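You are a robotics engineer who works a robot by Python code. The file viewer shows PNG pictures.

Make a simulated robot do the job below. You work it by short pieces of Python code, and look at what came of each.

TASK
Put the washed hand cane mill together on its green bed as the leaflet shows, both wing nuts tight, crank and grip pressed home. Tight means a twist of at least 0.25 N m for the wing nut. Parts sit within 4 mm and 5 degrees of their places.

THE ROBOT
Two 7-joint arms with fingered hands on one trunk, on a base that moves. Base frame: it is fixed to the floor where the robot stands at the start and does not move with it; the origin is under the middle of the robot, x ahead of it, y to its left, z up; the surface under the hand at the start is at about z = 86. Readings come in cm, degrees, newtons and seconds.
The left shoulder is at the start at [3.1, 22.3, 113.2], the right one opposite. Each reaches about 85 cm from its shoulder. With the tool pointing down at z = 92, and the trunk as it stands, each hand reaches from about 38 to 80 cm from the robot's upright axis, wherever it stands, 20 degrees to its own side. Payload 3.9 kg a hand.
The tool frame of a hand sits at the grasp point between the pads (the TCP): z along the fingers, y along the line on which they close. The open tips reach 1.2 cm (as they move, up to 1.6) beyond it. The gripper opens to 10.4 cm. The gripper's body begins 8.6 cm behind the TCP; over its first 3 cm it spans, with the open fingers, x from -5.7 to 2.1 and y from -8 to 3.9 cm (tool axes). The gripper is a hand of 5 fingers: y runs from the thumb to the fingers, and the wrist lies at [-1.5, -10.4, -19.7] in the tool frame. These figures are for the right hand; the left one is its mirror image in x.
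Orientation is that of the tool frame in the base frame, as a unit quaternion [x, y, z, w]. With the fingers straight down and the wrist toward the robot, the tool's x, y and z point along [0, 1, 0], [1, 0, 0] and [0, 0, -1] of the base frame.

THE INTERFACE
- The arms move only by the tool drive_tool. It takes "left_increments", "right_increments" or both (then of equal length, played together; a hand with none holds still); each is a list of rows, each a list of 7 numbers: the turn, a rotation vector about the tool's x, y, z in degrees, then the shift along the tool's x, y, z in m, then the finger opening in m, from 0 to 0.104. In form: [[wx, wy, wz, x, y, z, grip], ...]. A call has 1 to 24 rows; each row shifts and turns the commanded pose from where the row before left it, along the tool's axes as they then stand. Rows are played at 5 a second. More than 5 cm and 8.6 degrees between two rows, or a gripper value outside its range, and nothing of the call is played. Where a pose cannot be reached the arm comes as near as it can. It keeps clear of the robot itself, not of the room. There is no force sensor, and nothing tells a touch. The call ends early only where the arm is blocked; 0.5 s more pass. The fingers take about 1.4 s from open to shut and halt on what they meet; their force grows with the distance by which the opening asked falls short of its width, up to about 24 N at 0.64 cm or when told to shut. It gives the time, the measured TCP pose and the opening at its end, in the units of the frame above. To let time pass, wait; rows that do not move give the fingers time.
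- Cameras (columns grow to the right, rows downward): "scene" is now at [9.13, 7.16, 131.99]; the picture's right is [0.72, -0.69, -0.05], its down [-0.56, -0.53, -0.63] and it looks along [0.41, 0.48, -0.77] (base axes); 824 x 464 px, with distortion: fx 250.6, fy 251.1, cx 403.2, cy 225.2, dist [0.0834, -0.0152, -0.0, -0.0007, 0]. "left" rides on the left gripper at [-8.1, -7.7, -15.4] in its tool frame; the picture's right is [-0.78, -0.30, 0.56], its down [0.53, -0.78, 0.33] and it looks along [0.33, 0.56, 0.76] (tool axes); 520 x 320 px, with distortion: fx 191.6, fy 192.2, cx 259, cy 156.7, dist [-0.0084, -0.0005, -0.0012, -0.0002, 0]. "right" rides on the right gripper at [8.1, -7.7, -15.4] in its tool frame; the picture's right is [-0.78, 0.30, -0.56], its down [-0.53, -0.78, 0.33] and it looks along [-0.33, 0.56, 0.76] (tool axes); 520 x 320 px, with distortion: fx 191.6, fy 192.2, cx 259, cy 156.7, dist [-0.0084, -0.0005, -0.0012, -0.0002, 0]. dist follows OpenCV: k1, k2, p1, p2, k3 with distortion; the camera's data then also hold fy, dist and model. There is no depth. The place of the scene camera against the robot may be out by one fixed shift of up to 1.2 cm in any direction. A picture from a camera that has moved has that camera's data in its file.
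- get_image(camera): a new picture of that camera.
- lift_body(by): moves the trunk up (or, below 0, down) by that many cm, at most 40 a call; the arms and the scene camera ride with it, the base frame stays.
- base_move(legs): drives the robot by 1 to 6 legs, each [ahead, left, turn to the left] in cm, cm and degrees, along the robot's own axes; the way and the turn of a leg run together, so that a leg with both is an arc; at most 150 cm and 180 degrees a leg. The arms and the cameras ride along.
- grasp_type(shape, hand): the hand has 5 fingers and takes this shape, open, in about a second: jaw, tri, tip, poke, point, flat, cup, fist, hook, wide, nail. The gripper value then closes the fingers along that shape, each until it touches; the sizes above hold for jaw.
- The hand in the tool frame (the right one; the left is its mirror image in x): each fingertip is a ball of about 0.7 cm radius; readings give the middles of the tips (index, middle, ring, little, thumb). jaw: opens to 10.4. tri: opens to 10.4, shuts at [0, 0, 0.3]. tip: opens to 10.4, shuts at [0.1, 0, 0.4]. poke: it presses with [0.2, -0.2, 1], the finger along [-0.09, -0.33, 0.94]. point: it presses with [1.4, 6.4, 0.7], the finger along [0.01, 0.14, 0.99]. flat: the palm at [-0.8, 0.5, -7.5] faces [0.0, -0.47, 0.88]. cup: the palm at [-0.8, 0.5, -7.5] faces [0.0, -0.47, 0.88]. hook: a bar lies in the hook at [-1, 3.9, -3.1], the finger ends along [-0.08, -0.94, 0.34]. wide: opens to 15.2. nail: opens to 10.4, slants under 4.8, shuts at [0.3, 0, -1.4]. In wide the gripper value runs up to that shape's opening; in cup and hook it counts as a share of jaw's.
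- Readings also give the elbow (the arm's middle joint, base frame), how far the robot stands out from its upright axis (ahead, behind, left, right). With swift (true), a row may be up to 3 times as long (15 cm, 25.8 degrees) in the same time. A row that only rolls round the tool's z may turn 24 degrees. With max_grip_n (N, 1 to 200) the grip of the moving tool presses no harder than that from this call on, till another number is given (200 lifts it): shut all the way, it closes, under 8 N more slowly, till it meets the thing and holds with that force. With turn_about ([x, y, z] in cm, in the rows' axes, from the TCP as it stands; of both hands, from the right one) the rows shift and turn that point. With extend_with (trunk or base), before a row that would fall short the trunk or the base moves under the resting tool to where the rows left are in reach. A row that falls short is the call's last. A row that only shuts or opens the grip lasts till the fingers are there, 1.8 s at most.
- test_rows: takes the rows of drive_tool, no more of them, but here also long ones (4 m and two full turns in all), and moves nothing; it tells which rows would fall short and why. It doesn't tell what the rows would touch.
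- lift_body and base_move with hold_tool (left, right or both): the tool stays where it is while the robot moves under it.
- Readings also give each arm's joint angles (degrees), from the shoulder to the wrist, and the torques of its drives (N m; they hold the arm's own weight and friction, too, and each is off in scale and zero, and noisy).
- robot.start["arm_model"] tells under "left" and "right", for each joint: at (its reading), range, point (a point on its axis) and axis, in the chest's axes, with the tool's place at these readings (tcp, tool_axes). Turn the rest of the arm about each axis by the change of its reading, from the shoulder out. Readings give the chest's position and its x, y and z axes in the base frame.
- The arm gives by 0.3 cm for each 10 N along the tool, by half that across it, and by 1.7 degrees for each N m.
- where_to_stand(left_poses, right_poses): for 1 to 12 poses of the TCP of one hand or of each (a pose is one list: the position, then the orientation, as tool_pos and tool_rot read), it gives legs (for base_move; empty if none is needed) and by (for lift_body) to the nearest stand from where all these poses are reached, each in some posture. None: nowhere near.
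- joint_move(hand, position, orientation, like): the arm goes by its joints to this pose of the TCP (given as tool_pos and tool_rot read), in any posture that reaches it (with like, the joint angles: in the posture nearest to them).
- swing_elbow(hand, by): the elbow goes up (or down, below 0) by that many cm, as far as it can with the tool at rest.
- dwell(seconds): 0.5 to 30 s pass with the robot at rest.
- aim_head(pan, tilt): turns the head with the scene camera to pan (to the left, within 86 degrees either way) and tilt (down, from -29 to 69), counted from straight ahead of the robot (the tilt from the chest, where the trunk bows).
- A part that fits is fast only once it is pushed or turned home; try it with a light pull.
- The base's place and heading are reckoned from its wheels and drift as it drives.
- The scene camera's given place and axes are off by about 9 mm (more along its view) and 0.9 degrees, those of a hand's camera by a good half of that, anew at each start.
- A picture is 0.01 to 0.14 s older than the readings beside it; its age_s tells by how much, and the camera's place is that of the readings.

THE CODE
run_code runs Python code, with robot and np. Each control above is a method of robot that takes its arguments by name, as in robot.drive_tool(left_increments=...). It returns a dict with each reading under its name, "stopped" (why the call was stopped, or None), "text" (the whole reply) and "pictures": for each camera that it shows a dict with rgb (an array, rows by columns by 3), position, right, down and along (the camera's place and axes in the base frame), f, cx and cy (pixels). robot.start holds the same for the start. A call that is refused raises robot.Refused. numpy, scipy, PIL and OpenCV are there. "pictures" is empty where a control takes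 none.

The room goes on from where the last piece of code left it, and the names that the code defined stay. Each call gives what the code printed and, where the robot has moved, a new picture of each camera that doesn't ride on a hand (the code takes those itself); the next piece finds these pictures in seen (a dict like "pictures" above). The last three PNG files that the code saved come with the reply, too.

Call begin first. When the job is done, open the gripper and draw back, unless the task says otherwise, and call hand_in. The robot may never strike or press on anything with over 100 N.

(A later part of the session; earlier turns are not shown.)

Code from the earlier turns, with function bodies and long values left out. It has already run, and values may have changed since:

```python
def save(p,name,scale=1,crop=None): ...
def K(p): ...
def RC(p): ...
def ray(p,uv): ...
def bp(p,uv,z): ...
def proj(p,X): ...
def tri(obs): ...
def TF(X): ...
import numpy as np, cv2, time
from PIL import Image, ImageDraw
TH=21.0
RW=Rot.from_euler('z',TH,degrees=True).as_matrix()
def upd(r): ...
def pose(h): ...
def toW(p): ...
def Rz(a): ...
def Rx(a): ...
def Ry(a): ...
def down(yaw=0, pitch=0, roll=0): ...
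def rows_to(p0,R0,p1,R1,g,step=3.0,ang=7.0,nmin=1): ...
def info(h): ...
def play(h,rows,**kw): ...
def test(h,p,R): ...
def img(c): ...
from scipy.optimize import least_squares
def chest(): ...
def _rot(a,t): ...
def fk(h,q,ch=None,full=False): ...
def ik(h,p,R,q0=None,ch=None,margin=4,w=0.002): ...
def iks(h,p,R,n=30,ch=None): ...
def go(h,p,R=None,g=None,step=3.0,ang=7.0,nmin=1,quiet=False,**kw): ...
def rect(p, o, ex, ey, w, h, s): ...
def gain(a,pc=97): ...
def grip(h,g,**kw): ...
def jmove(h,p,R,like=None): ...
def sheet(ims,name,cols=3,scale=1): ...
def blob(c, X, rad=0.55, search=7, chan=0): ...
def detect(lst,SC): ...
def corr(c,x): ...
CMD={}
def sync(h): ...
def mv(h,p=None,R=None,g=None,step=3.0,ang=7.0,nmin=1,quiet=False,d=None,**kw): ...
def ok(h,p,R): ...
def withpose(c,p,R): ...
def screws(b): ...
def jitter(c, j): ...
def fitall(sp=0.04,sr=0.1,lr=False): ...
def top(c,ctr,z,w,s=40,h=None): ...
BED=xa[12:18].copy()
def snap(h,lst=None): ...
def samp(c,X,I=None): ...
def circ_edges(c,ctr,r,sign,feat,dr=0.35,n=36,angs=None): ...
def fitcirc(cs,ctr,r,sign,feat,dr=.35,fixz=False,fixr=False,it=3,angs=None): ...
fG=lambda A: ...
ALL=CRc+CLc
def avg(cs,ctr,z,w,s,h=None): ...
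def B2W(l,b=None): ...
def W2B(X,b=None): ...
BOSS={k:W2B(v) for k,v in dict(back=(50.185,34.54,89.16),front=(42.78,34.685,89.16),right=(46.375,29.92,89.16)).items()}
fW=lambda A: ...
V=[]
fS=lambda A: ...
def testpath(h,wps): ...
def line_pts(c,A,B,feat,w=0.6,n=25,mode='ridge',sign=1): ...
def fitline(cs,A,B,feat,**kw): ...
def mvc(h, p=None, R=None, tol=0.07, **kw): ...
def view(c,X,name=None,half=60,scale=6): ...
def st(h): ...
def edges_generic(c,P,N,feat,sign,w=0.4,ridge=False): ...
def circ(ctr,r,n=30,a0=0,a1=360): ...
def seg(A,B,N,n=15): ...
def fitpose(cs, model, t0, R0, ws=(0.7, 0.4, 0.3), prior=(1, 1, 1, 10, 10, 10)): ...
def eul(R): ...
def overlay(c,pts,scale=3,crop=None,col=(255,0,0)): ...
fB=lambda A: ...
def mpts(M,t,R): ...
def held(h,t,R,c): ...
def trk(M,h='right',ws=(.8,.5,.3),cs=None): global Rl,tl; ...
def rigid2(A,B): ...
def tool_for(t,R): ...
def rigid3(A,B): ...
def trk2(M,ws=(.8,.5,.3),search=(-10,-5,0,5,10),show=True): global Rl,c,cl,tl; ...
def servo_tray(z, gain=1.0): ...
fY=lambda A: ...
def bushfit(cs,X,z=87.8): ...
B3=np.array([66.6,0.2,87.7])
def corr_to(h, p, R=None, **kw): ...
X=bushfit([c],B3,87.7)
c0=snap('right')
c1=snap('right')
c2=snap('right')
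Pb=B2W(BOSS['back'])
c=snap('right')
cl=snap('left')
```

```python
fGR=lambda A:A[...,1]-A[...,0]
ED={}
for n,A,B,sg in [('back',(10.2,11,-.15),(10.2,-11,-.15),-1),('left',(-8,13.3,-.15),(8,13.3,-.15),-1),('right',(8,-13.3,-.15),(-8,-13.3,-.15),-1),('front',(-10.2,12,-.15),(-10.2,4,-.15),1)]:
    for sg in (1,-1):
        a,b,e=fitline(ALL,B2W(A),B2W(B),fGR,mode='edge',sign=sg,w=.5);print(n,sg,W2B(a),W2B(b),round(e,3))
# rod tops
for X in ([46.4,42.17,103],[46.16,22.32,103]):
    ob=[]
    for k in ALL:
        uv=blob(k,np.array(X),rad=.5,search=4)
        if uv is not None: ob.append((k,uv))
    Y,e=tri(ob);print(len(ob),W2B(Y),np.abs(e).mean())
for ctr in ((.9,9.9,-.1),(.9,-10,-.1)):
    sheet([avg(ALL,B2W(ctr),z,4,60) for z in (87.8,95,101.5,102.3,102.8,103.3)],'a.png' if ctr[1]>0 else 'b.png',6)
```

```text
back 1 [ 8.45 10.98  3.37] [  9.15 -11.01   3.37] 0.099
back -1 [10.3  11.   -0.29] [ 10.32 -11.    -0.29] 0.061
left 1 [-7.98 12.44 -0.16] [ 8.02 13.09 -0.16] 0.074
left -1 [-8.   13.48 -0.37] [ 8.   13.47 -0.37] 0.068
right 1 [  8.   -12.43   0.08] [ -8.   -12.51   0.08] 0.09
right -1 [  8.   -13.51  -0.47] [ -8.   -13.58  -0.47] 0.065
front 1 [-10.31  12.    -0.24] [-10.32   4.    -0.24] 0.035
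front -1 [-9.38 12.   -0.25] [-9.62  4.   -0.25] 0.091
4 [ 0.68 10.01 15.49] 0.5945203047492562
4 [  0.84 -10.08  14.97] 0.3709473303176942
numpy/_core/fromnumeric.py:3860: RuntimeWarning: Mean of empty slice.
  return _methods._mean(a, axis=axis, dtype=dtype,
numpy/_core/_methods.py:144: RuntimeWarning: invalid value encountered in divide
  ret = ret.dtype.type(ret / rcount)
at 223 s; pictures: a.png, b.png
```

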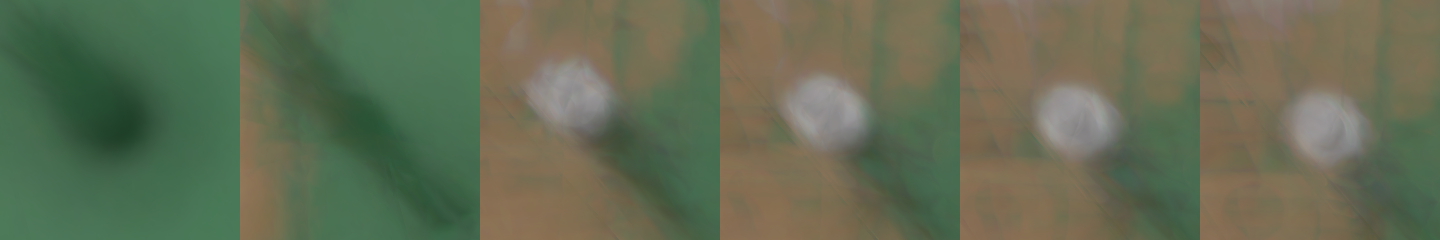

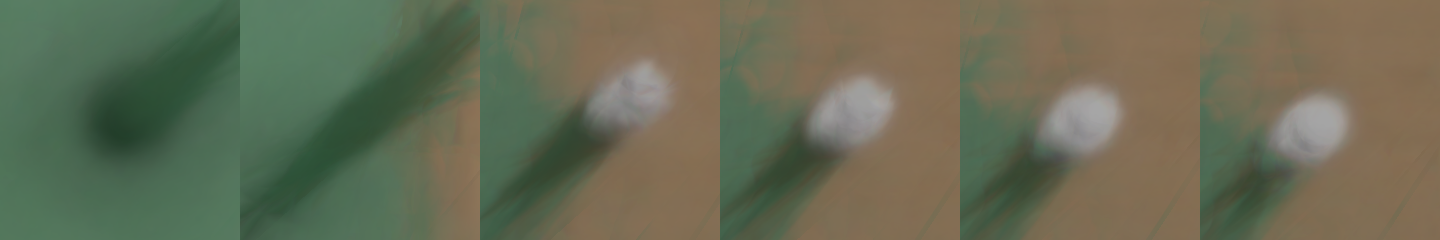

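```python
ROD={'left':np.array([.87,10.0,15.2]),'right':np.array([.87,-10.0,15.2])}
BEDM=[(*seg((10.31,12.5,-.27),(10.31,-12.5,-.27),(1,0,0),20),fGR,-1,False),(*seg((-10.31,12.5,-.27),(-10.31,-12.5,-.27),(-1,0,0),20),fGR,-1,False),
      (*seg((-9.5,13.5,-.33),(9.5,13.5,-.33),(0,1,0),16),fGR,-1,False),(*seg((-9.5,-13.5,-.33),(9.5,-13.5,-.33),(0,-1,0),16),fGR,-1,False)]
def refine(c,extra=[],sp=.12,sr=.25,verb=True,search=6,b=None):
    b=BED if b is None else b
    S=screws(b);ob=[(X,blob(c,X,search=search)) for X in S];ob=[(X,uv) for X,uv in ob if uv is not None]
    c2=c;x=np.zeros(6);t=b[:3];R=Rz(b[3]);E=[]
    for it in range(3):
        def res(x):
            k=jitter(c,x);o=[(proj(k,X)-uv)/.15 for X,uv in ob]
            o+=[((proj(k,P_)-uv)*n).sum(1)/.7 for P_,uv,n in E]
            return np.r_[np.concatenate(o) if o else [],x/[sp,sp,sp,sr,sr,sr]]
        f=least_squares(res,x,loss='soft_l1');x=f.x;c2=jitter(c,x)
        if it==2:break
        E=[]
        for P_,N_,feat,sign,ridge in extra:
            Pw=P_@R.T+t;Nw=N_@R.T;good,uv=edges_generic(c2,Pw,Nw,feat,sign,.3,ridge)
            if good.sum()<3:continue
            a=proj(c2,Pw[good]);tg=proj(c2,Pw[good]+.05*np.cross(Nw[good],[0,0,1]))-a;tg/=np.linalg.norm(tg,axis=1)[:,None]
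            E.append((Pw[good],uv[good],np.c_[-tg[:,1],tg[:,0]]))
    if verb: print(' refine',c['h'],len(ob),'screws',x.round(2),'res',np.round([np.linalg.norm(proj(c2,X)-uv) for X,uv in ob],1))
    c2['jit']=x
    return c2
def bossM(keys): return [(*circ(BOSS[k],1.1,16),fG,1,False) for k in keys]
cR_,cL_=refine(c,bossM(['front','right'])),refine(cl,bossM(['front','right','back']))
def pk(c,X,half,scale,uv):
    u,v=proj(c,np.array(X,float));return np.array([int(u)-half+(uv[0]+.5)/scale-.5,int(v)-half+(uv[1]+.5)/scale-.5])
X,e=tri([(cR_,pk(c,c['tp']-[0,0,1.5],50,7,(422,336))),(cL_,pk(cl,c['tp']-[0,0,1.5],35,10,(1040-700,281)))]);print(X,e,X-c['tp'])
def oview(c,X,pts,half=40,scale=8):
    u,v=proj(c,np.array(X,float));x0,y0=int(u)-half,int(v)-half
    im=Image.fromarray(c['rgb']).crop((x0,y0,x0+2*half,y0+2*half)).resize((int(2*half*scale),)*2,Image.BICUBIC);d=ImageDraw.Draw(im)
    cols=[(255,0,0),(0,255,255),(255,0,255),(0,0,255),(255,255,255)]
    for i,P_ in enumerate(pts):
        for a,b_ in (proj(c,np.array(P_,float).reshape(-1,3))-[x0,y0]+.5)*scale: d.ellipse([a-1.3,b_-1.3,a+1.3,b_+1.3],fill=cols[i%5])
    return np.array(im)
def bushw(X,n=30): return np.r_[circ(X,1.6,n)[0],circ(X,.7,16)[0],circ(X-[0,0,.8],1.6,n)[0],circ(X-[0,0,1.9],1.0,n)[0]]
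pts=[bushw(X),np.r_[circ(Pb,1.1)[0],circ(Pb,1.71)[0]]]
sheet([oview(cR_,X-[0,0,1.5],pts,50,7),oview(cL_,X-[0,0,1.5],pts,35,10)],'r.png',2)
```

```text
refine right 3 screws [-0.   -0.01 -0.02 -0.1  -0.17  0.03] res [0.  0.1 0.1]
 refine left 3 screws [0.11 0.06 0.02 0.07 0.09 0.07] res [0.1 0.1 0.2]
[50.12 34.5  93.86] [array([-0.19,  0.1 ]), array([-0.14, -0.03])] [ 0.03 -0.06  0.19]
at 223 s; pictures: r.png
```

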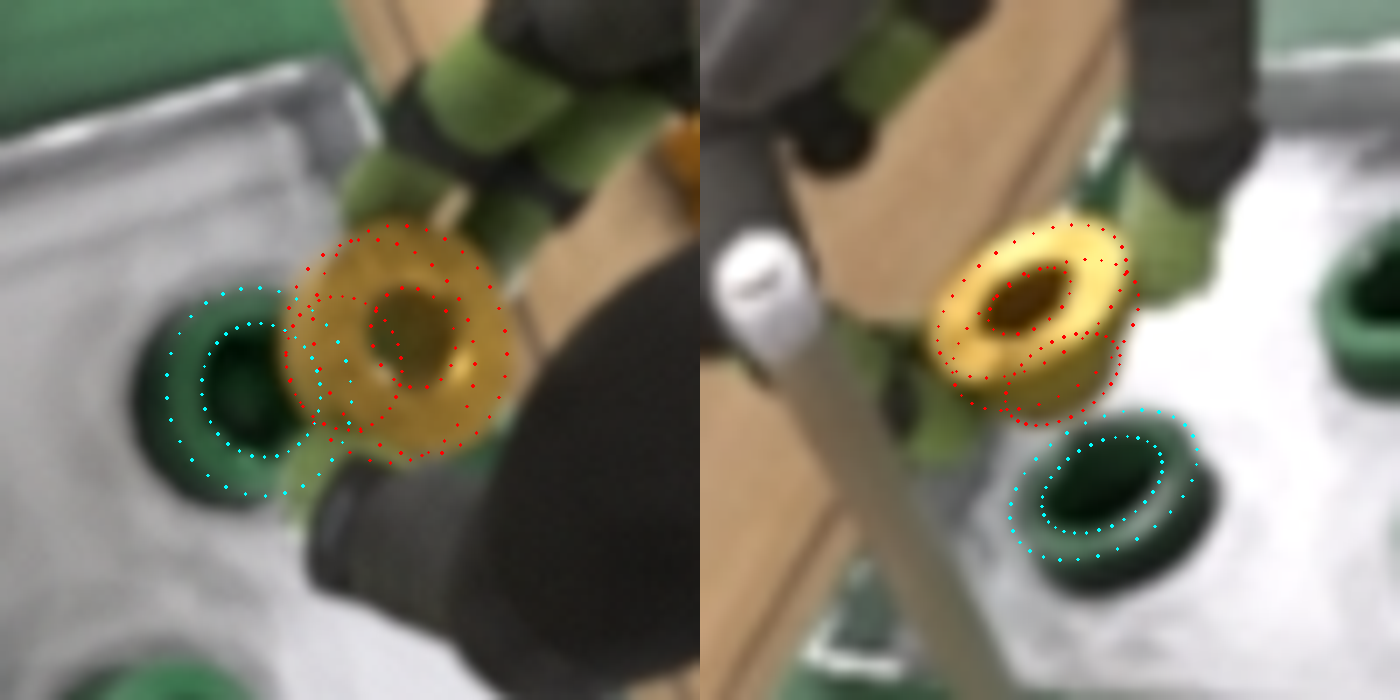

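```python
def inhand(h,X,c): return c['tR'].T@(X-c['tp'])
bl=inhand('right',X,c)
def part(h,l): p,R=pose(h);return p+R@l
def bring(h,l,target,n=2,tol=.05,**kw):
    # move so that the held point l reads at the target
    for i in range(n):
        d=np.array(target)-part(h,l)
        if i and np.linalg.norm(d)<tol:break
        mv(h,d=d,quiet=True,**kw)
    print('at',part(h,l).round(2),'off',(part(h,l)-target).round(2))
bring('right',bl,np.r_[Pb[:2],91.35],step=1)
c=refine(snap('right'),bossM(['front','right']));cl=refine(snap('left'),bossM(['front','right']))
X=part('right',bl);pts=[bushw(X),np.r_[circ(Pb,1.1)[0],circ(Pb,1.71)[0]]]
A=[oview(c,X-[0,0,1],pts,35,7),oview(cl,X-[0,0,1],pts,25,9.8)]
mv('right',d=[0,0,-1.3],step=.3);st('right')
c=refine(snap('right'),bossM(['front','right']));cl=refine(snap('left'),bossM(['front','right']))
X=part('right',bl);pts=[bushw(X),np.r_[circ(Pb,1.1)[0],circ(Pb,1.71)[0]]];print(X)
sheet(A+[oview(c,X-[0,0,1],pts,35,7),oview(cl,X-[0,0,1],pts,25,9.8)],'r.png',2)
```

```text
at [50.08 34.55 91.51] off [-0.11  0.01  0.16]
 refine right 3 screws [ 0.01  0.16 -0.01 -0.03 -0.03 -0.01] res [0.1 0.1 0.3]
 refine left 3 screws [0.12 0.07 0.03 0.04 0.13 0.05] res [0.1 0.1 0.1]
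right p=[50.11 34.52 89.98] yaw,pitch,roll=[39.8  0.2  0.3] g=2.66 q=[65.0, 25.5, -84.8, 89.8, 48.6, -51.1, 32.4] elbow=[ 29.  -0. 114.] err [-0.15 -0.06  0.05] [ 0.3  0.1 -0.2]
right p=[50.11 34.52 89.98] yaw,pitch,roll=[39.8  0.2  0.3] g=2.66 q=[65.0, 25.5, -84.8, 89.8, 48.6, -51.1, 32.4] elbow=[ 29.  -0. 114.] tips [[0.87, 1.76, 0.31], [-0.94, 1.79, 0.34], [-2.57, -0.34, -6.57], [-3.71, -0.47, -7.05], [0.04, -2.14, 0.26]] tq [10.98, 1.05, 5.09, 2.56, -0.24, 0.19, -0.09]
 refine right 3 screws [-0.04 -0.    0.   -0.12 -0.19 -0.06] res [0.  0.1 0.1]
 refine left 3 screws [0.1  0.03 0.04 0.08 0.1  0.09] res [0.2 0.1 0.2]
[50.14 34.46 90.17]
at 226 s; pictures: scene, r.png
```

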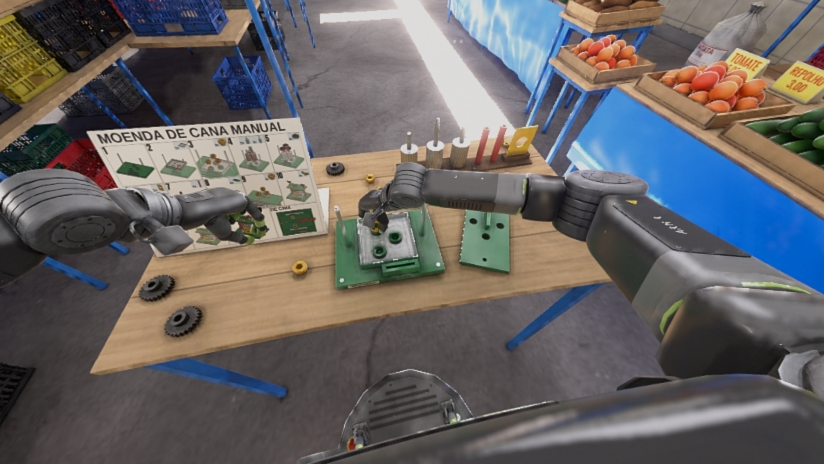

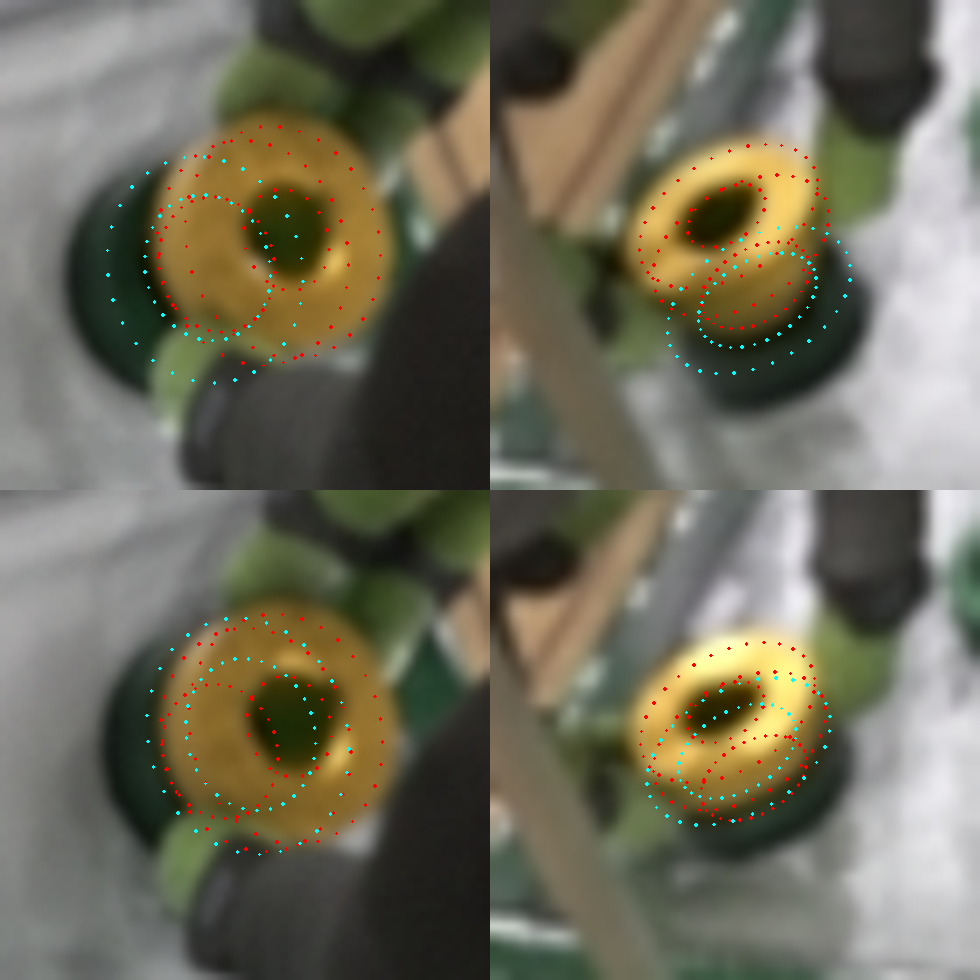

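```python
mv('right',d=[0,0,-.25],step=.15);st('right')
grip('right',4.2)
mv('right',d=[0,0,5],step=1.2)
c=refine(snap('right'),bossM(['front','right']));cl=refine(snap('left'),bossM(['front','right']))
X=np.r_[Pb[:2],89.96];print(fitcirc([c,cl],X,.65,1,fY,dr=.3))
sheet([oview(c,X,[bushw(X)],35,7),oview(cl,X,[bushw(X)],25,9.8)],'r.png',2)
mv('right',[52,34,106],down(30))
mv('right',[64,33,102],down(10),g=4.6)
W2=[snap('right')]
print(ok('right',[72.8,34.1,87.7],down(0)),ok('right',[72.8,34.1,87.7],down(15)))
```

```text
right p=[50.11 34.52 89.93] yaw,pitch,roll=[39.9  0.3  0.2] g=2.66 q=[64.9, 25.5, -84.8, 89.8, 48.4, -50.9, 32.4] elbow=[ 28.  -0. 113.] err [-0.15 -0.05  0.25] [ 0.3 -0.1 -0.1]
right p=[50.11 34.52 89.93] yaw,pitch,roll=[39.9  0.3  0.2] g=2.66 q=[64.9, 25.5, -84.8, 89.8, 48.4, -50.9, 32.4] elbow=[ 28.  -0. 113.] tips [[0.87, 1.76, 0.31], [-0.94, 1.79, 0.34], [-2.57, -0.34, -6.57], [-3.71, -0.47, -7.05], [0.04, -2.14, 0.26]] tq [9.67, 1.48, 4.2, 1.48, -0.15, -0.15, -0.14]
right p=[50.03 34.4  94.7 ] yaw,pitch,roll=[39.9  0.1  0.3] g=4.3 q=[70.2, 26.8, -84.0, 93.8, 53.0, -55.5, 33.1] elbow=[ 29.  -1. 116.] err [-0.23 -0.18  0.02] [ 0.2  0.1 -0.1]
 refine right 3 screws [-0.03 -0.01 -0.22 -0.03 -0.06 -0.21] res [0. 0. 0.]
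 refine left 3 screws [0.1  0.06 0.03 0.05 0.11 0.07] res [0.1 0.1 0.2]
(array([50.13, 34.58, 90.09,  0.68]), np.float64(0.05441801725929918))
right p=[ 51.87  33.82 106.04] yaw,pitch,roll=[30.2 -0.1  0.2] g=4.3 q=[80.9, 26.0, -78.2, 96.0, 59.0, -69.6, 41.3] elbow=[ 31.   0. 122.] err [-0.13 -0.18  0.04] [0.1 0.2 0.2]
right p=[ 63.9   32.93 102.1 ] yaw,pitch,roll=[10.4 -0.2 -0.3] g=4.6 q=[79.8, 12.1, -79.5, 62.9, 52.3, -65.1, 44.6] elbow=[ 33.   8. 121.] err [-0.1  -0.07  0.1 ] [-0.3  0.2  0.4]
NOT OK [72.8 34.1 87.7] right hand would fall short: row 3, 4 (row 3: the arm is stretched; short by 1.6 cm and 1.0 degrees; the last pose is in reach with the trunk moved by -25.0 cm; with extend_with the robot looks for a place from which the rows are in reach)
right fingertips at 
NOT OK [72.8 34.1 87.7] right hand would fall short: row 3, 4 (row 3: the arm is stretched; short by 1.5 cm and 0.0 degrees; the last pose is in reach with the trunk moved by -25.0 cm; with extend_with the robot looks for a place from which the rows are in reach)
right fingertips at 
False False
at 233 s; pictures: scene, r.png
```

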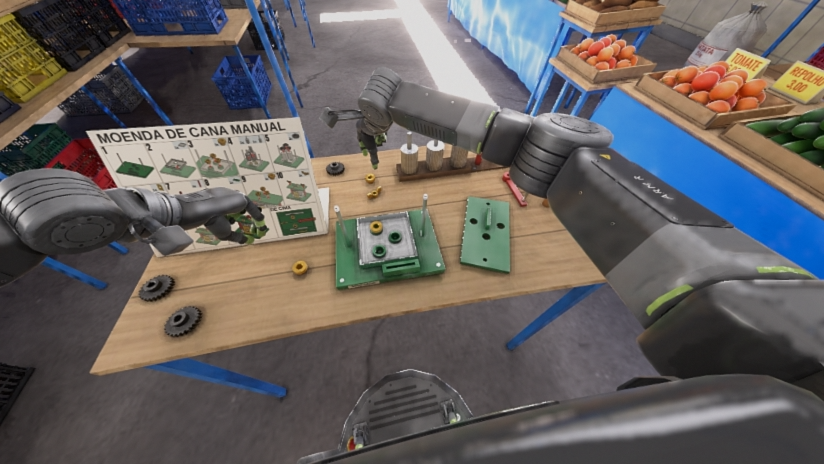

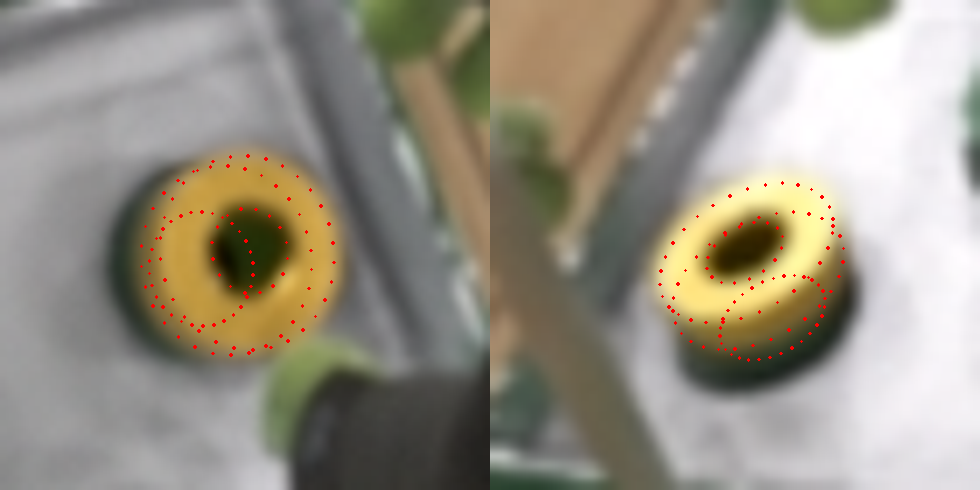

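```python
pts=[[u,35,z] for u in (0,10,20,28) for z in range(0,130,3)]
pts2=[[u,35,86] for u in range(-20,30)]
sheet([overlay(V[6],pts+pts2,3),overlay(V[7],pts+pts2,3)],'a.png',1)
```

```text
at 233 s; pictures: a.png
```

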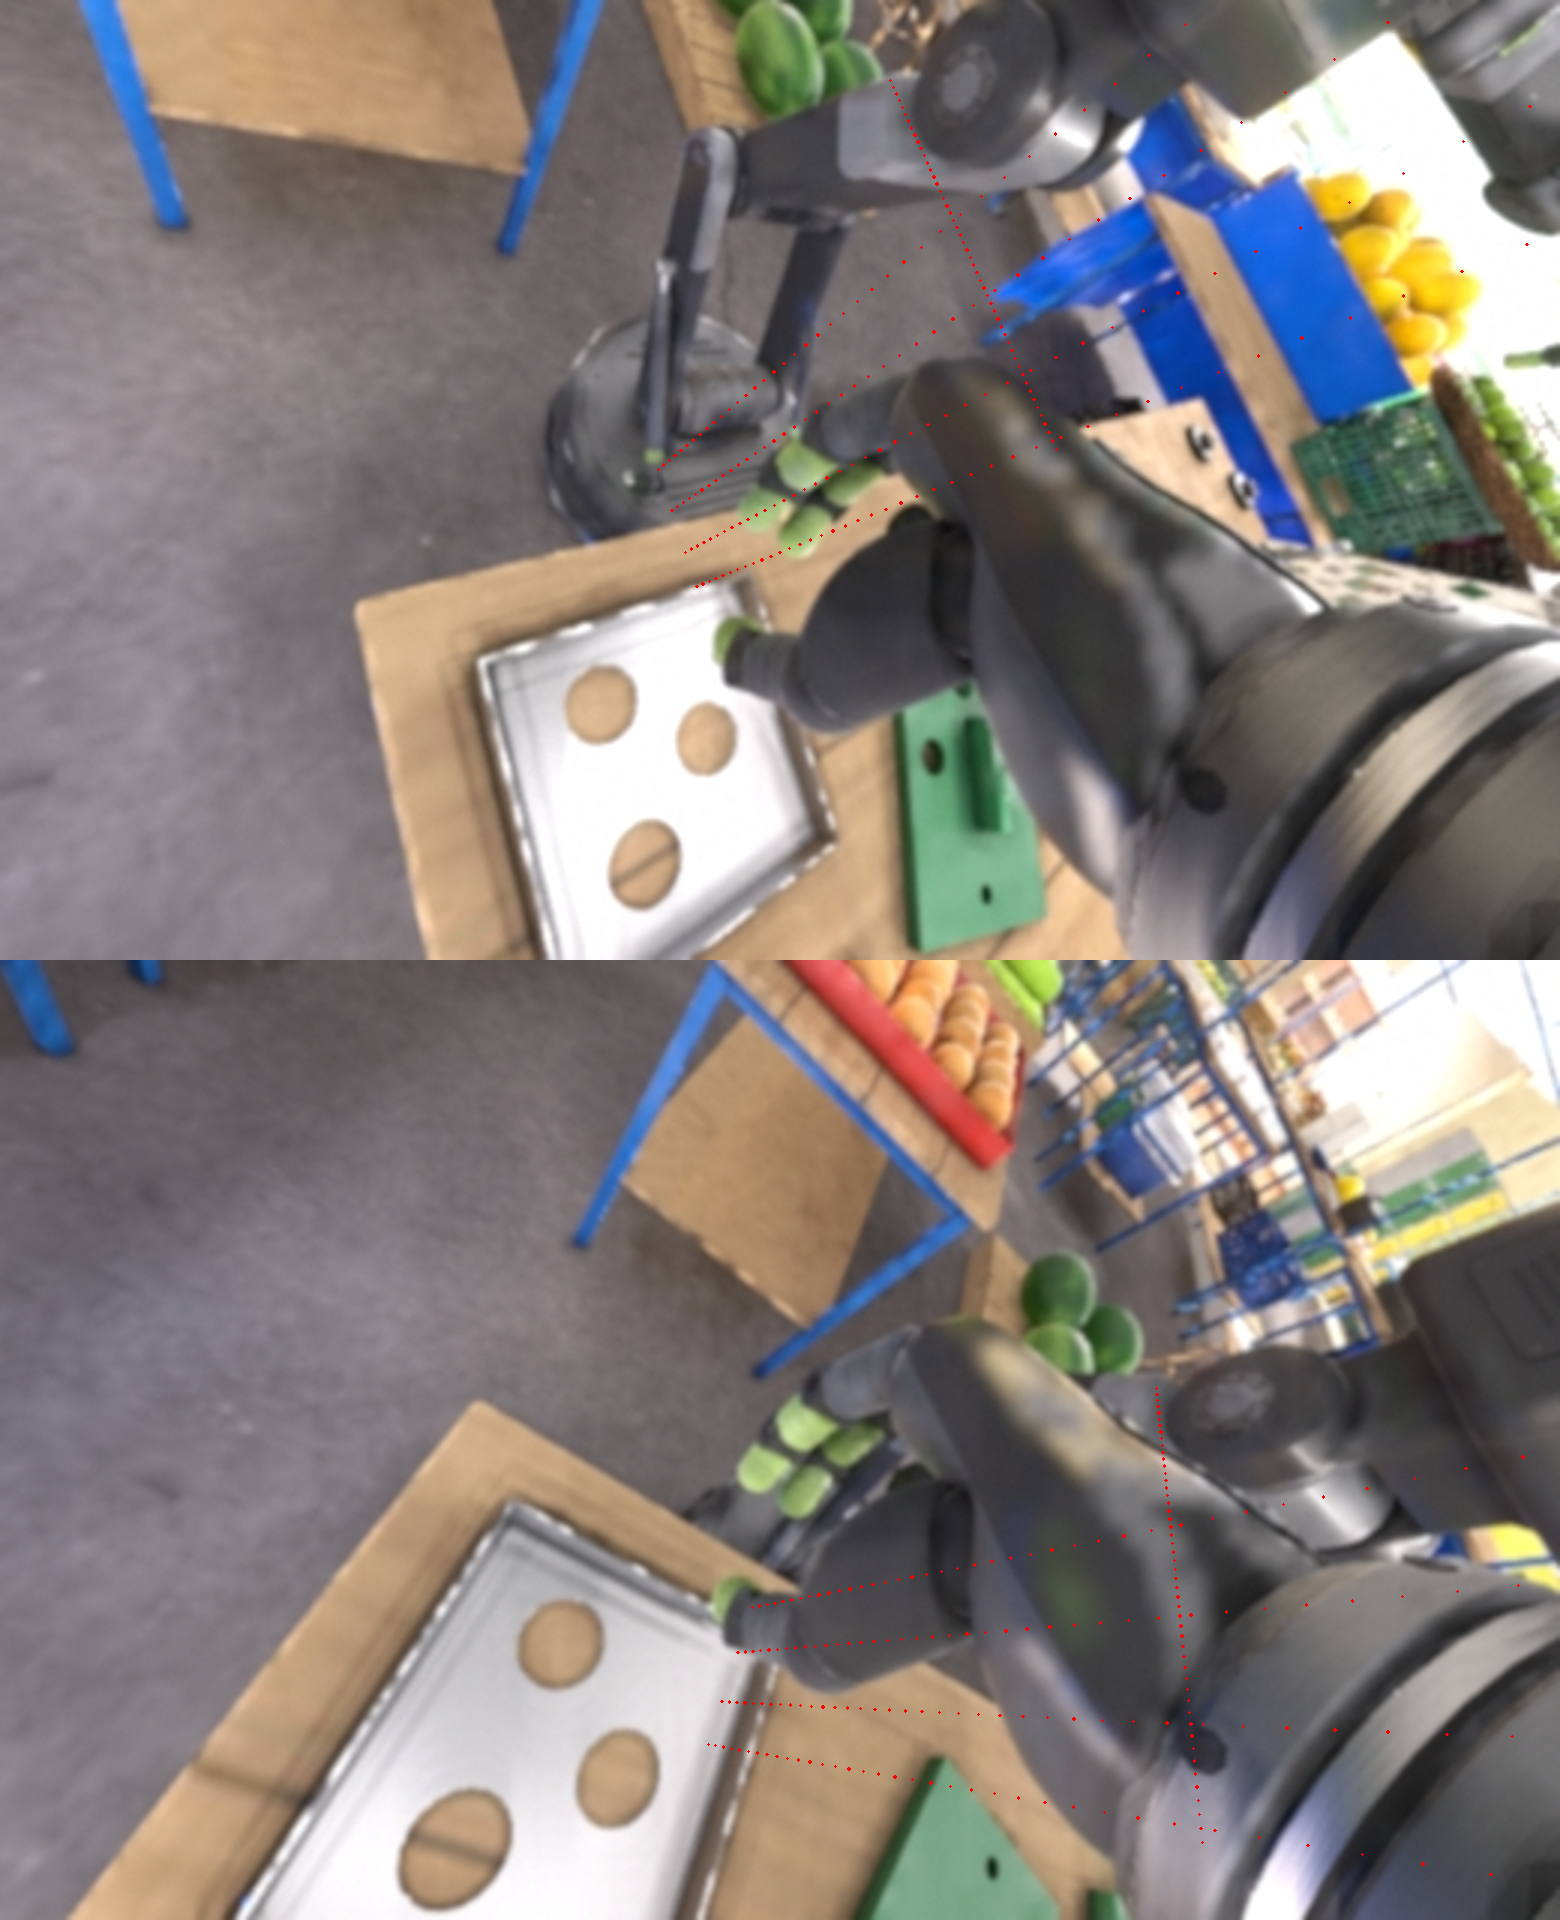

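```python
mv('right',[56,24,110],down(15),g=0.5)
mv('right',[46,7,108],down(35,5))
mv('right',[46,7,102],down(35,5))
B1=np.array([42.83,54.82,87.75])
mv('left',[42.8,55,98],down(-15),g=4.5)
mv('left',[42.8,54.8,92],down(-15)); c=snap('left'); X=bushfit([c],B1,87.75)
bring('left',np.zeros(3),np.r_[(X[:2]+B1[:2])/2,87.65],step=1.2)
c=snap('left'); X=bushfit([c],B1,87.75);print(info('left'))
save(oview(c,X,[bushw(X)],50,7),'l.png')
```

```text
right p=[ 55.98  23.78 110.16] yaw,pitch,roll=[15.   0.1  0.2] g=0.61 q=[82.9, 34.8, -74.2, 93.8, 59.6, -74.5, 43.9] elbow=[ 29.  -4. 124.] err [-0.02 -0.22  0.16] [ 0.2 -0.  -0. ]
right p=[ 46.01   6.78 108.01] yaw,pitch,roll=[35.2  4.7  0.2] g=0.53 q=[70.2, 72.8, -66.2, 111.7, 84.5, -54.7, 3.1] elbow=[ 12. -18. 124.] err [ 0.01 -0.22  0.01] [0.  0.4 0.3]
right p=[ 46.03   6.89 102.01] yaw,pitch,roll=[35.1  4.7  0.3] g=0.53 q=[65.8, 72.4, -72.1, 110.6, 79.6, -45.8, 3.2] elbow=[ 12. -18. 122.] err [ 0.03 -0.11  0.01] [0.1 0.5 0.2]
left p=[42.77 55.13 97.76] yaw,pitch,roll=[-14.7   0.2   0.1] g=4.44 q=[66.6, 61.1, -80.7, 123.0, 44.8, -62.6, 54.7] elbow=[ 17.  85. 120.] err [-0.03  0.13 -0.24] [ 0.  -0.3  0.3]
left p=[42.49 54.91 91.69] yaw,pitch,roll=[-14.8   0.1   0.1] g=4.45 q=[59.9, 58.8, -84.3, 118.4, 35.3, -56.4, 57.9] elbow=[ 17.  84. 117.] err [-0.31  0.11 -0.31] [ 0.1 -0.1  0.2]
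(array([42.62, 54.81, 87.75,  1.75]), np.float64(0.06511434650964854)) (array([42.71, 54.85, 87.75,  0.62]), np.float64(0.019939716517105355))
at [42.82 54.83 87.81] off [ 0.05 -0.01  0.16]
(array([42.66, 54.69, 87.75,  1.81]), np.float64(0.06713031160424332)) (array([42.78, 54.77, 87.75,  0.63]), np.float64(0.03003421410440288))
left p=[42.82 54.83 87.81] yaw,pitch,roll=[-14.8  -0.1   0.1] g=4.45 q=[55.3, 56.4, -85.0, 113.7, 30.1, -52.7, 59.3] elbow=[ 17.  83. 116.]
at 242 s; pictures: scene, l.png
```

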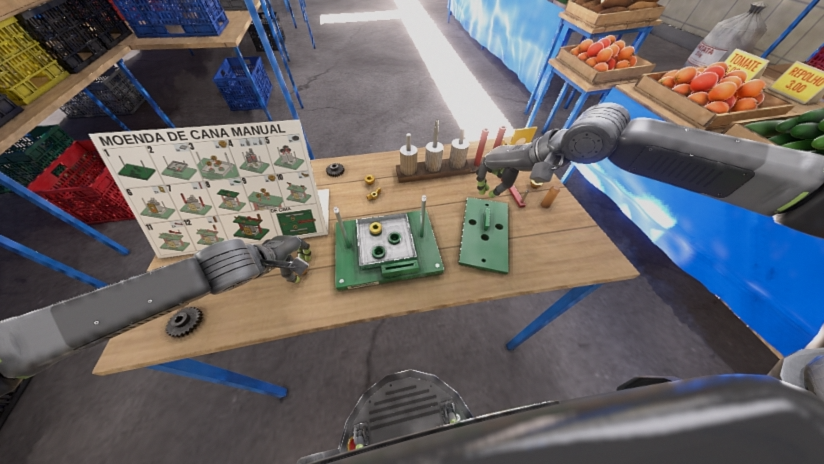

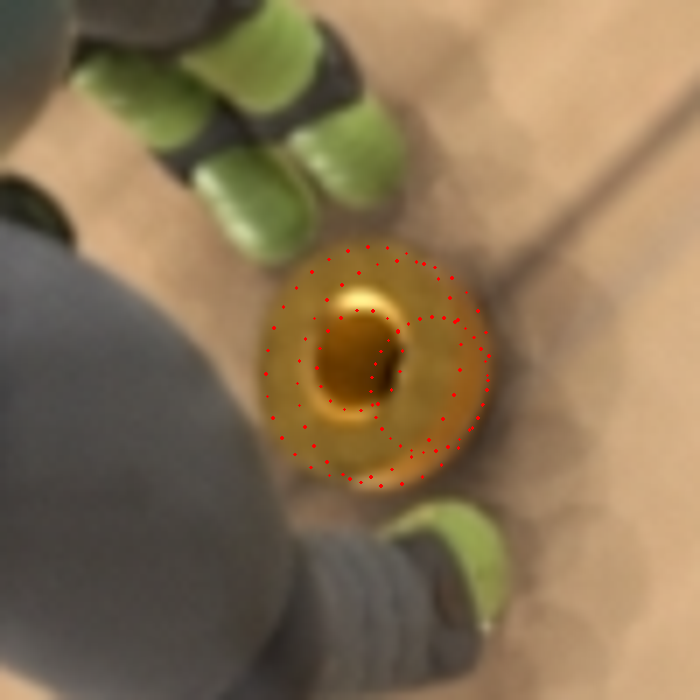

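```python
mv('left',d=[0,0,-.15],quiet=True)
grip('left',0,max_grip_n=12); st('left'); zg=pose('left')[0][2]
mv('left',d=[0,0,3],step=.8)
mv('left',[42,54,108],down(-15))
Pr=B2W(BOSS['right'])
mv('left',[Pr[0],Pr[1],108],down(-20))
mv('left',[Pr[0],Pr[1],92.5],down(-20),step=2)
c=refine(snap('left'),bossM(['front']));c2=refine(snap('right'),bossM(['front']))
bl=np.array([0,0,-(87.75-zg)]);X=part('left',bl)
r_=fitcirc([c,c2],X,.65,1,fY,dr=.3);print(X,r_)
pts=[bushw(X),np.r_[circ(Pr,1.1)[0],circ(Pr,1.71)[0]]]
sheet([oview(c,X-[0,0,1],pts,45,7),oview(c2,X-[0,0,1],pts,30,10.5)],'r.png',2)
```

```text
left p=[42.89 54.75 87.65] yaw,pitch,roll=[-14.8  -0.1   0.1] g=2.63 q=[55.1, 56.3, -85.0, 113.6, 29.8, -52.6, 59.4] elbow=[ 17.  83. 116.] tips [[-0.91, 1.92, 0.39], [0.88, 1.93, 0.41], [2.56, -0.74, -6.11], [3.56, -0.85, -6.67], [0.0, -2.21, 0.29]] tq [11.34, 3.99, 6.76, 2.73, -0.56, 0.32, 0.07]
left p=[42.81 54.8  90.61] yaw,pitch,roll=[-14.8  -0.1   0.1] g=2.59 q=[57.8, 57.8, -83.5, 116.9, 33.8, -55.8, 57.8] elbow=[ 17.  84. 117.] err [-0.08  0.19 -0.13] [0.1 0.1 0.2]
left p=[ 41.99  54.19 107.93] yaw,pitch,roll=[-14.8  -0.1   0.2] g=2.52 q=[77.9, 60.9, -74.5, 127.2, 59.3, -73.9, 52.5] elbow=[ 18.  85. 124.] err [-0.01  0.19 -0.07] [0.3 0.  0.2]
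left p=[ 46.38  30.19 107.84] yaw,pitch,roll=[-19.9  -0.   -0.2] g=2.54 q=[82.3, 17.2, -79.6, 103.3, 51.3, -83.0, 64.0] elbow=[ 32.  65. 123.] err [ 0.01  0.27 -0.16] [-0.2  0.1  0.1]
left p=[46.31 30.01 92.32] yaw,pitch,roll=[-19.9   0.2  -0.2] g=2.54 q=[68.5, 16.8, -90.1, 97.3, 34.5, -69.9, 68.3] elbow=[ 30.  65. 115.] err [-0.07  0.09 -0.18] [-0.2 -0.1  0.1]
 refine left 1 screws [ 0.12 -0.04 -0.03 -0.02 -0.01 -0.16] res [0.]
 refine right 2 screws [ 0.02  0.19 -0.03 -0.26  0.05 -0.02] res [0.2 0.1]
[46.31 30.01 92.42] (array([46.5 , 30.04, 92.57,  0.7 ]), np.float64(0.03926176307276713))
at 253 s; pictures: scene, r.png
```

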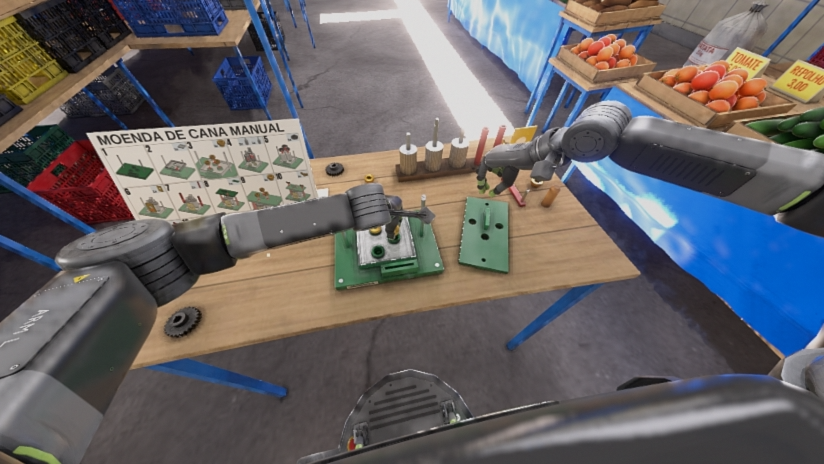

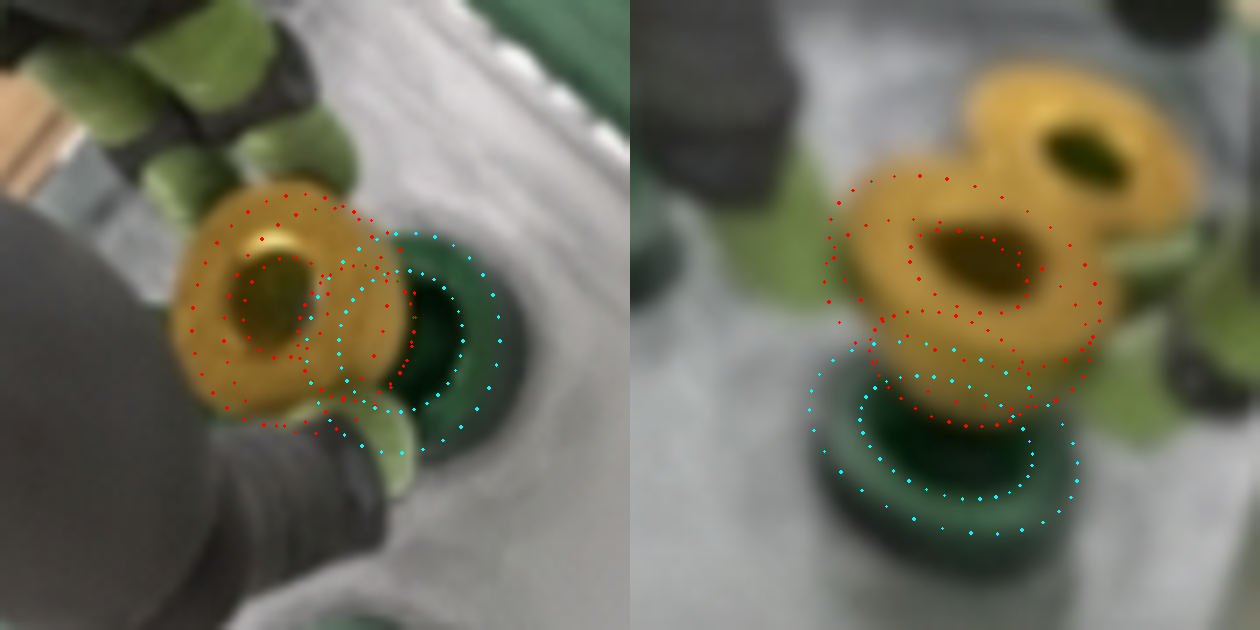

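```python
bl=inhand('left',r_[0][:3],c)
bring('left',bl,np.r_[Pr[:2],91.4],step=.6)
c=refine(snap('left'),bossM(['front']));c2=refine(snap('right'),bossM(['front']))
r_=fitcirc([c,c2],part('left',bl),.65,1,fY,dr=.3);X=r_[0][:3];print(r_)
pts=[bushw(X),np.r_[circ(Pr,1.1)[0],circ(Pr,1.71)[0]]]
A=[oview(c,X-[0,0,1],pts,35,7),oview(c2,X-[0,0,1],pts,25,9.8)]
mv('left',d=np.r_[(Pr-X)[:2]*.7,90.05-X[2]],step=.3);st('left')
c=refine(snap('left'),bossM(['front']));c2=refine(snap('right'),bossM(['front']))
r_=fitcirc([c,c2],part('left',bl),.65,1,fY,dr=.3);X=r_[0][:3];print(r_)
pts=[bushw(X),np.r_[circ(Pr,1.1)[0],circ(Pr,1.71)[0]]]
sheet(A+[oview(c,X-[0,0,1],pts,35,7),oview(c2,X-[0,0,1],pts,25,9.8)],'r.png',2)
```

```text
at [46.49 29.9  91.38] off [ 0.12 -0.02 -0.02]
 refine left 1 screws [ 0.   -0.01  0.01 -0.04  0.03  0.02] res [0.]
 refine right 2 screws [-0.01  0.21 -0.03 -0.31  0.01 -0.14] res [0.1 0.1]
(array([46.52, 29.9 , 91.34,  0.66]), np.float64(0.05853948605616832))
left p=[46.18 29.95 90.  ] yaw,pitch,roll=[-19.9   0.1  -0.2] g=2.56 q=[66.7, 16.1, -92.0, 95.1, 32.0, -67.4, 69.4] elbow=[ 30.  64. 114.] err [-0.1   0.27 -0.09] [-0.3  0.   0.1]
left p=[46.18 29.95 90.  ] yaw,pitch,roll=[-19.9   0.1  -0.2] g=2.56 q=[66.7, 16.1, -92.0, 95.1, 32.0, -67.4, 69.4] elbow=[ 30.  64. 114.] tips [[-0.91, 1.92, 0.39], [0.78, 1.93, 0.42], [2.54, -0.46, -6.57], [3.68, -0.56, -6.98], [-0.08, -2.13, 0.26]] tq [12.97, -1.55, 5.42, 1.88, -0.18, 0.18, -0.02]
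 refine left 1 screws [-0.    0.01  0.04 -0.    0.02 -0.05] res [0.]
 refine right 2 screws [ 0.01  0.2  -0.03 -0.25  0.03 -0.05] res [0.1 0.1]
(array([46.42, 29.83, 90.28,  0.67]), np.float64(0.029699826586190026))
at 255 s; pictures: scene, r.png
```

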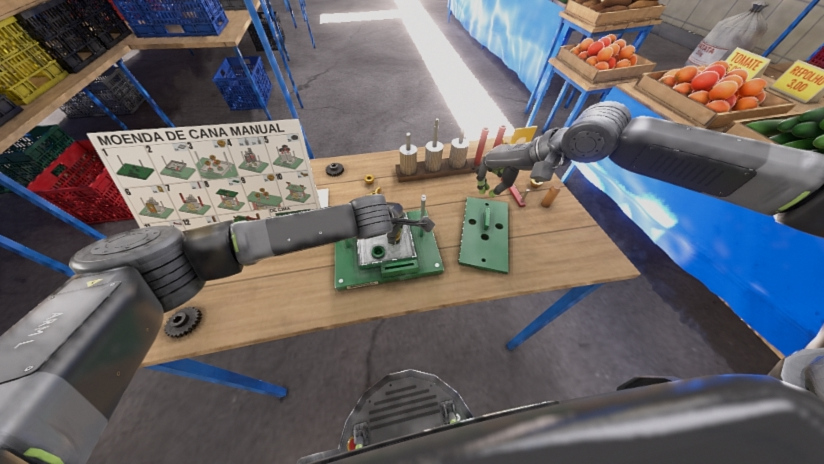

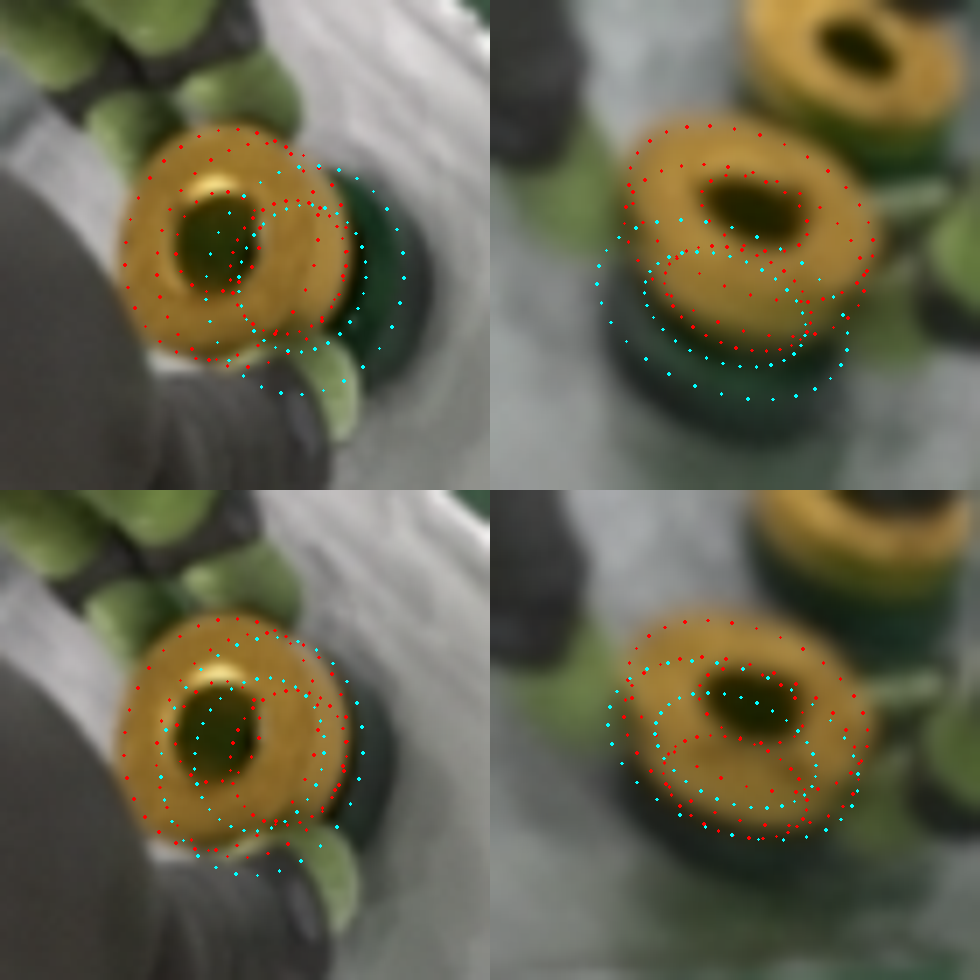

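```python
mv('left',d=[0,0,-.25],step=.15)
grip('left',4.2)
mv('left',d=[0,0,5],step=1.2)
mv('left',[46,31,110],down(-20))
c=refine(snap('left'),bossM(['front']));c2=refine(snap('right'),bossM(['front']))
for P_ in (Pr,Pb): print(fitcirc([c,c2],np.r_[P_[:2],90.1],.65,1,fY,dr=.3))
mv('left',[42,56,112],down(-25,0),g=.5)
mv('right',[44,14,114],down(20,0))
def bmove(legs,**kw):
    r=upd(robot.base_move(legs=legs,**kw));sync('left');sync('right')
    x,y,hd=r['robot x, y, heading'];print('base',(RW.T@[x,y,0])[:2].round(2),round(hd-TH,2),r['stopped'],r['stands out']);return r
bmove([[8,-5,0]])
def locate(cs,search=14):
    global BED
    for srch in (search,5):
        ob=[(c,j,blob(c,X,search=srch)) for c in cs for j,X in enumerate(screws(BED))];ob=[o for o in ob if o[2] is not None]
        def res(x): 
            S=screws(BED+np.r_[x,0,0]);return np.r_[np.concatenate([proj(c,S[j])-uv for c,j,uv in ob]),x[2]*20]
        f=least_squares(res,np.zeros(4),loss='soft_l1',f_scale=.5);BED=BED+np.r_[f.x,0,0]
        print('locate',len(ob),f.x.round(2),np.abs(f.fun).mean().round(2),np.abs(f.fun).max().round(2))
    print(BED)
BED0=BED.copy()
def now(X):   # a point measured at the first stand, in the present frame
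    return B2W(W2B(X,BED0))
c=snap('left');c2=snap('right');locate([c,c2]);sheet([overlay(k,screws(BED),1.5) for k in(c,c2)],'r.png',2)
```

```text
left p=[46.33 29.88 89.89] yaw,pitch,roll=[-19.9   0.2  -0.1] g=2.56 q=[66.5, 16.1, -92.0, 94.8, 31.9, -67.2, 69.3] elbow=[ 30.  64. 114.] err [0.05 0.2  0.05] [-0.2 -0.2  0.1]
left p=[46.24 29.74 94.8 ] yaw,pitch,roll=[-19.9  -0.   -0.2] g=4.14 q=[70.2, 16.9, -88.5, 99.0, 36.6, -72.3, 67.8] elbow=[ 31.  65. 116.] err [-0.04  0.07 -0.04] [-0.2  0.1  0.1]
left p=[ 45.87  31.33 109.95] yaw,pitch,roll=[-19.9  -0.   -0.2] g=4.14 q=[84.3, 18.9, -78.2, 105.3, 53.8, -84.5, 63.8] elbow=[ 32.  66. 124.] err [-0.13  0.33 -0.05] [-0.2  0.1  0.1]
 refine left 1 screws [ 0.05 -0.1  -0.02 -0.13 -0.08 -0.03] res [0.]
 refine right 2 screws [-0.02  0.16  0.03 -0.22  0.04 -0.04] res [0.2 0.1]
(array([46.47, 29.96, 89.94,  0.65]), np.float64(0.043284520156471606))
(array([50.13, 34.54, 89.98,  0.57]), np.float64(0.07821015434398271))
left p=[ 41.91  56.14 111.93] yaw,pitch,roll=[-25.    0.2  -0.1] g=0.5 q=[79.9, 65.4, -68.4, 124.1, 73.2, -71.2, 34.2] elbow=[ 16.  86. 125.] err [-0.09  0.14 -0.07] [-0.2 -0.2  0. ]
right p=[ 44.12  13.88 114.19] yaw,pitch,roll=[20.1 -0.2  0.3] g=0.53 q=[81.4, 60.5, -65.5, 120.3, 72.0, -77.7, 38.9] elbow=[ 19. -15. 125.] err [ 0.12 -0.12  0.19] [0.2 0.3 0.1]
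base [ 7.7 29.6] 0.3 None [49.7, 30.7, 58.5, 57.3]
locate 6 [-0.2   0.13  0.    0.36] 0.31 0.87
locate 6 [ 0. -0.  0.  0.] 0.31 0.87
[45.37 32.59 88.02 -0.78 23.97 17.67]
at 266 s; pictures: scene, r.png
```

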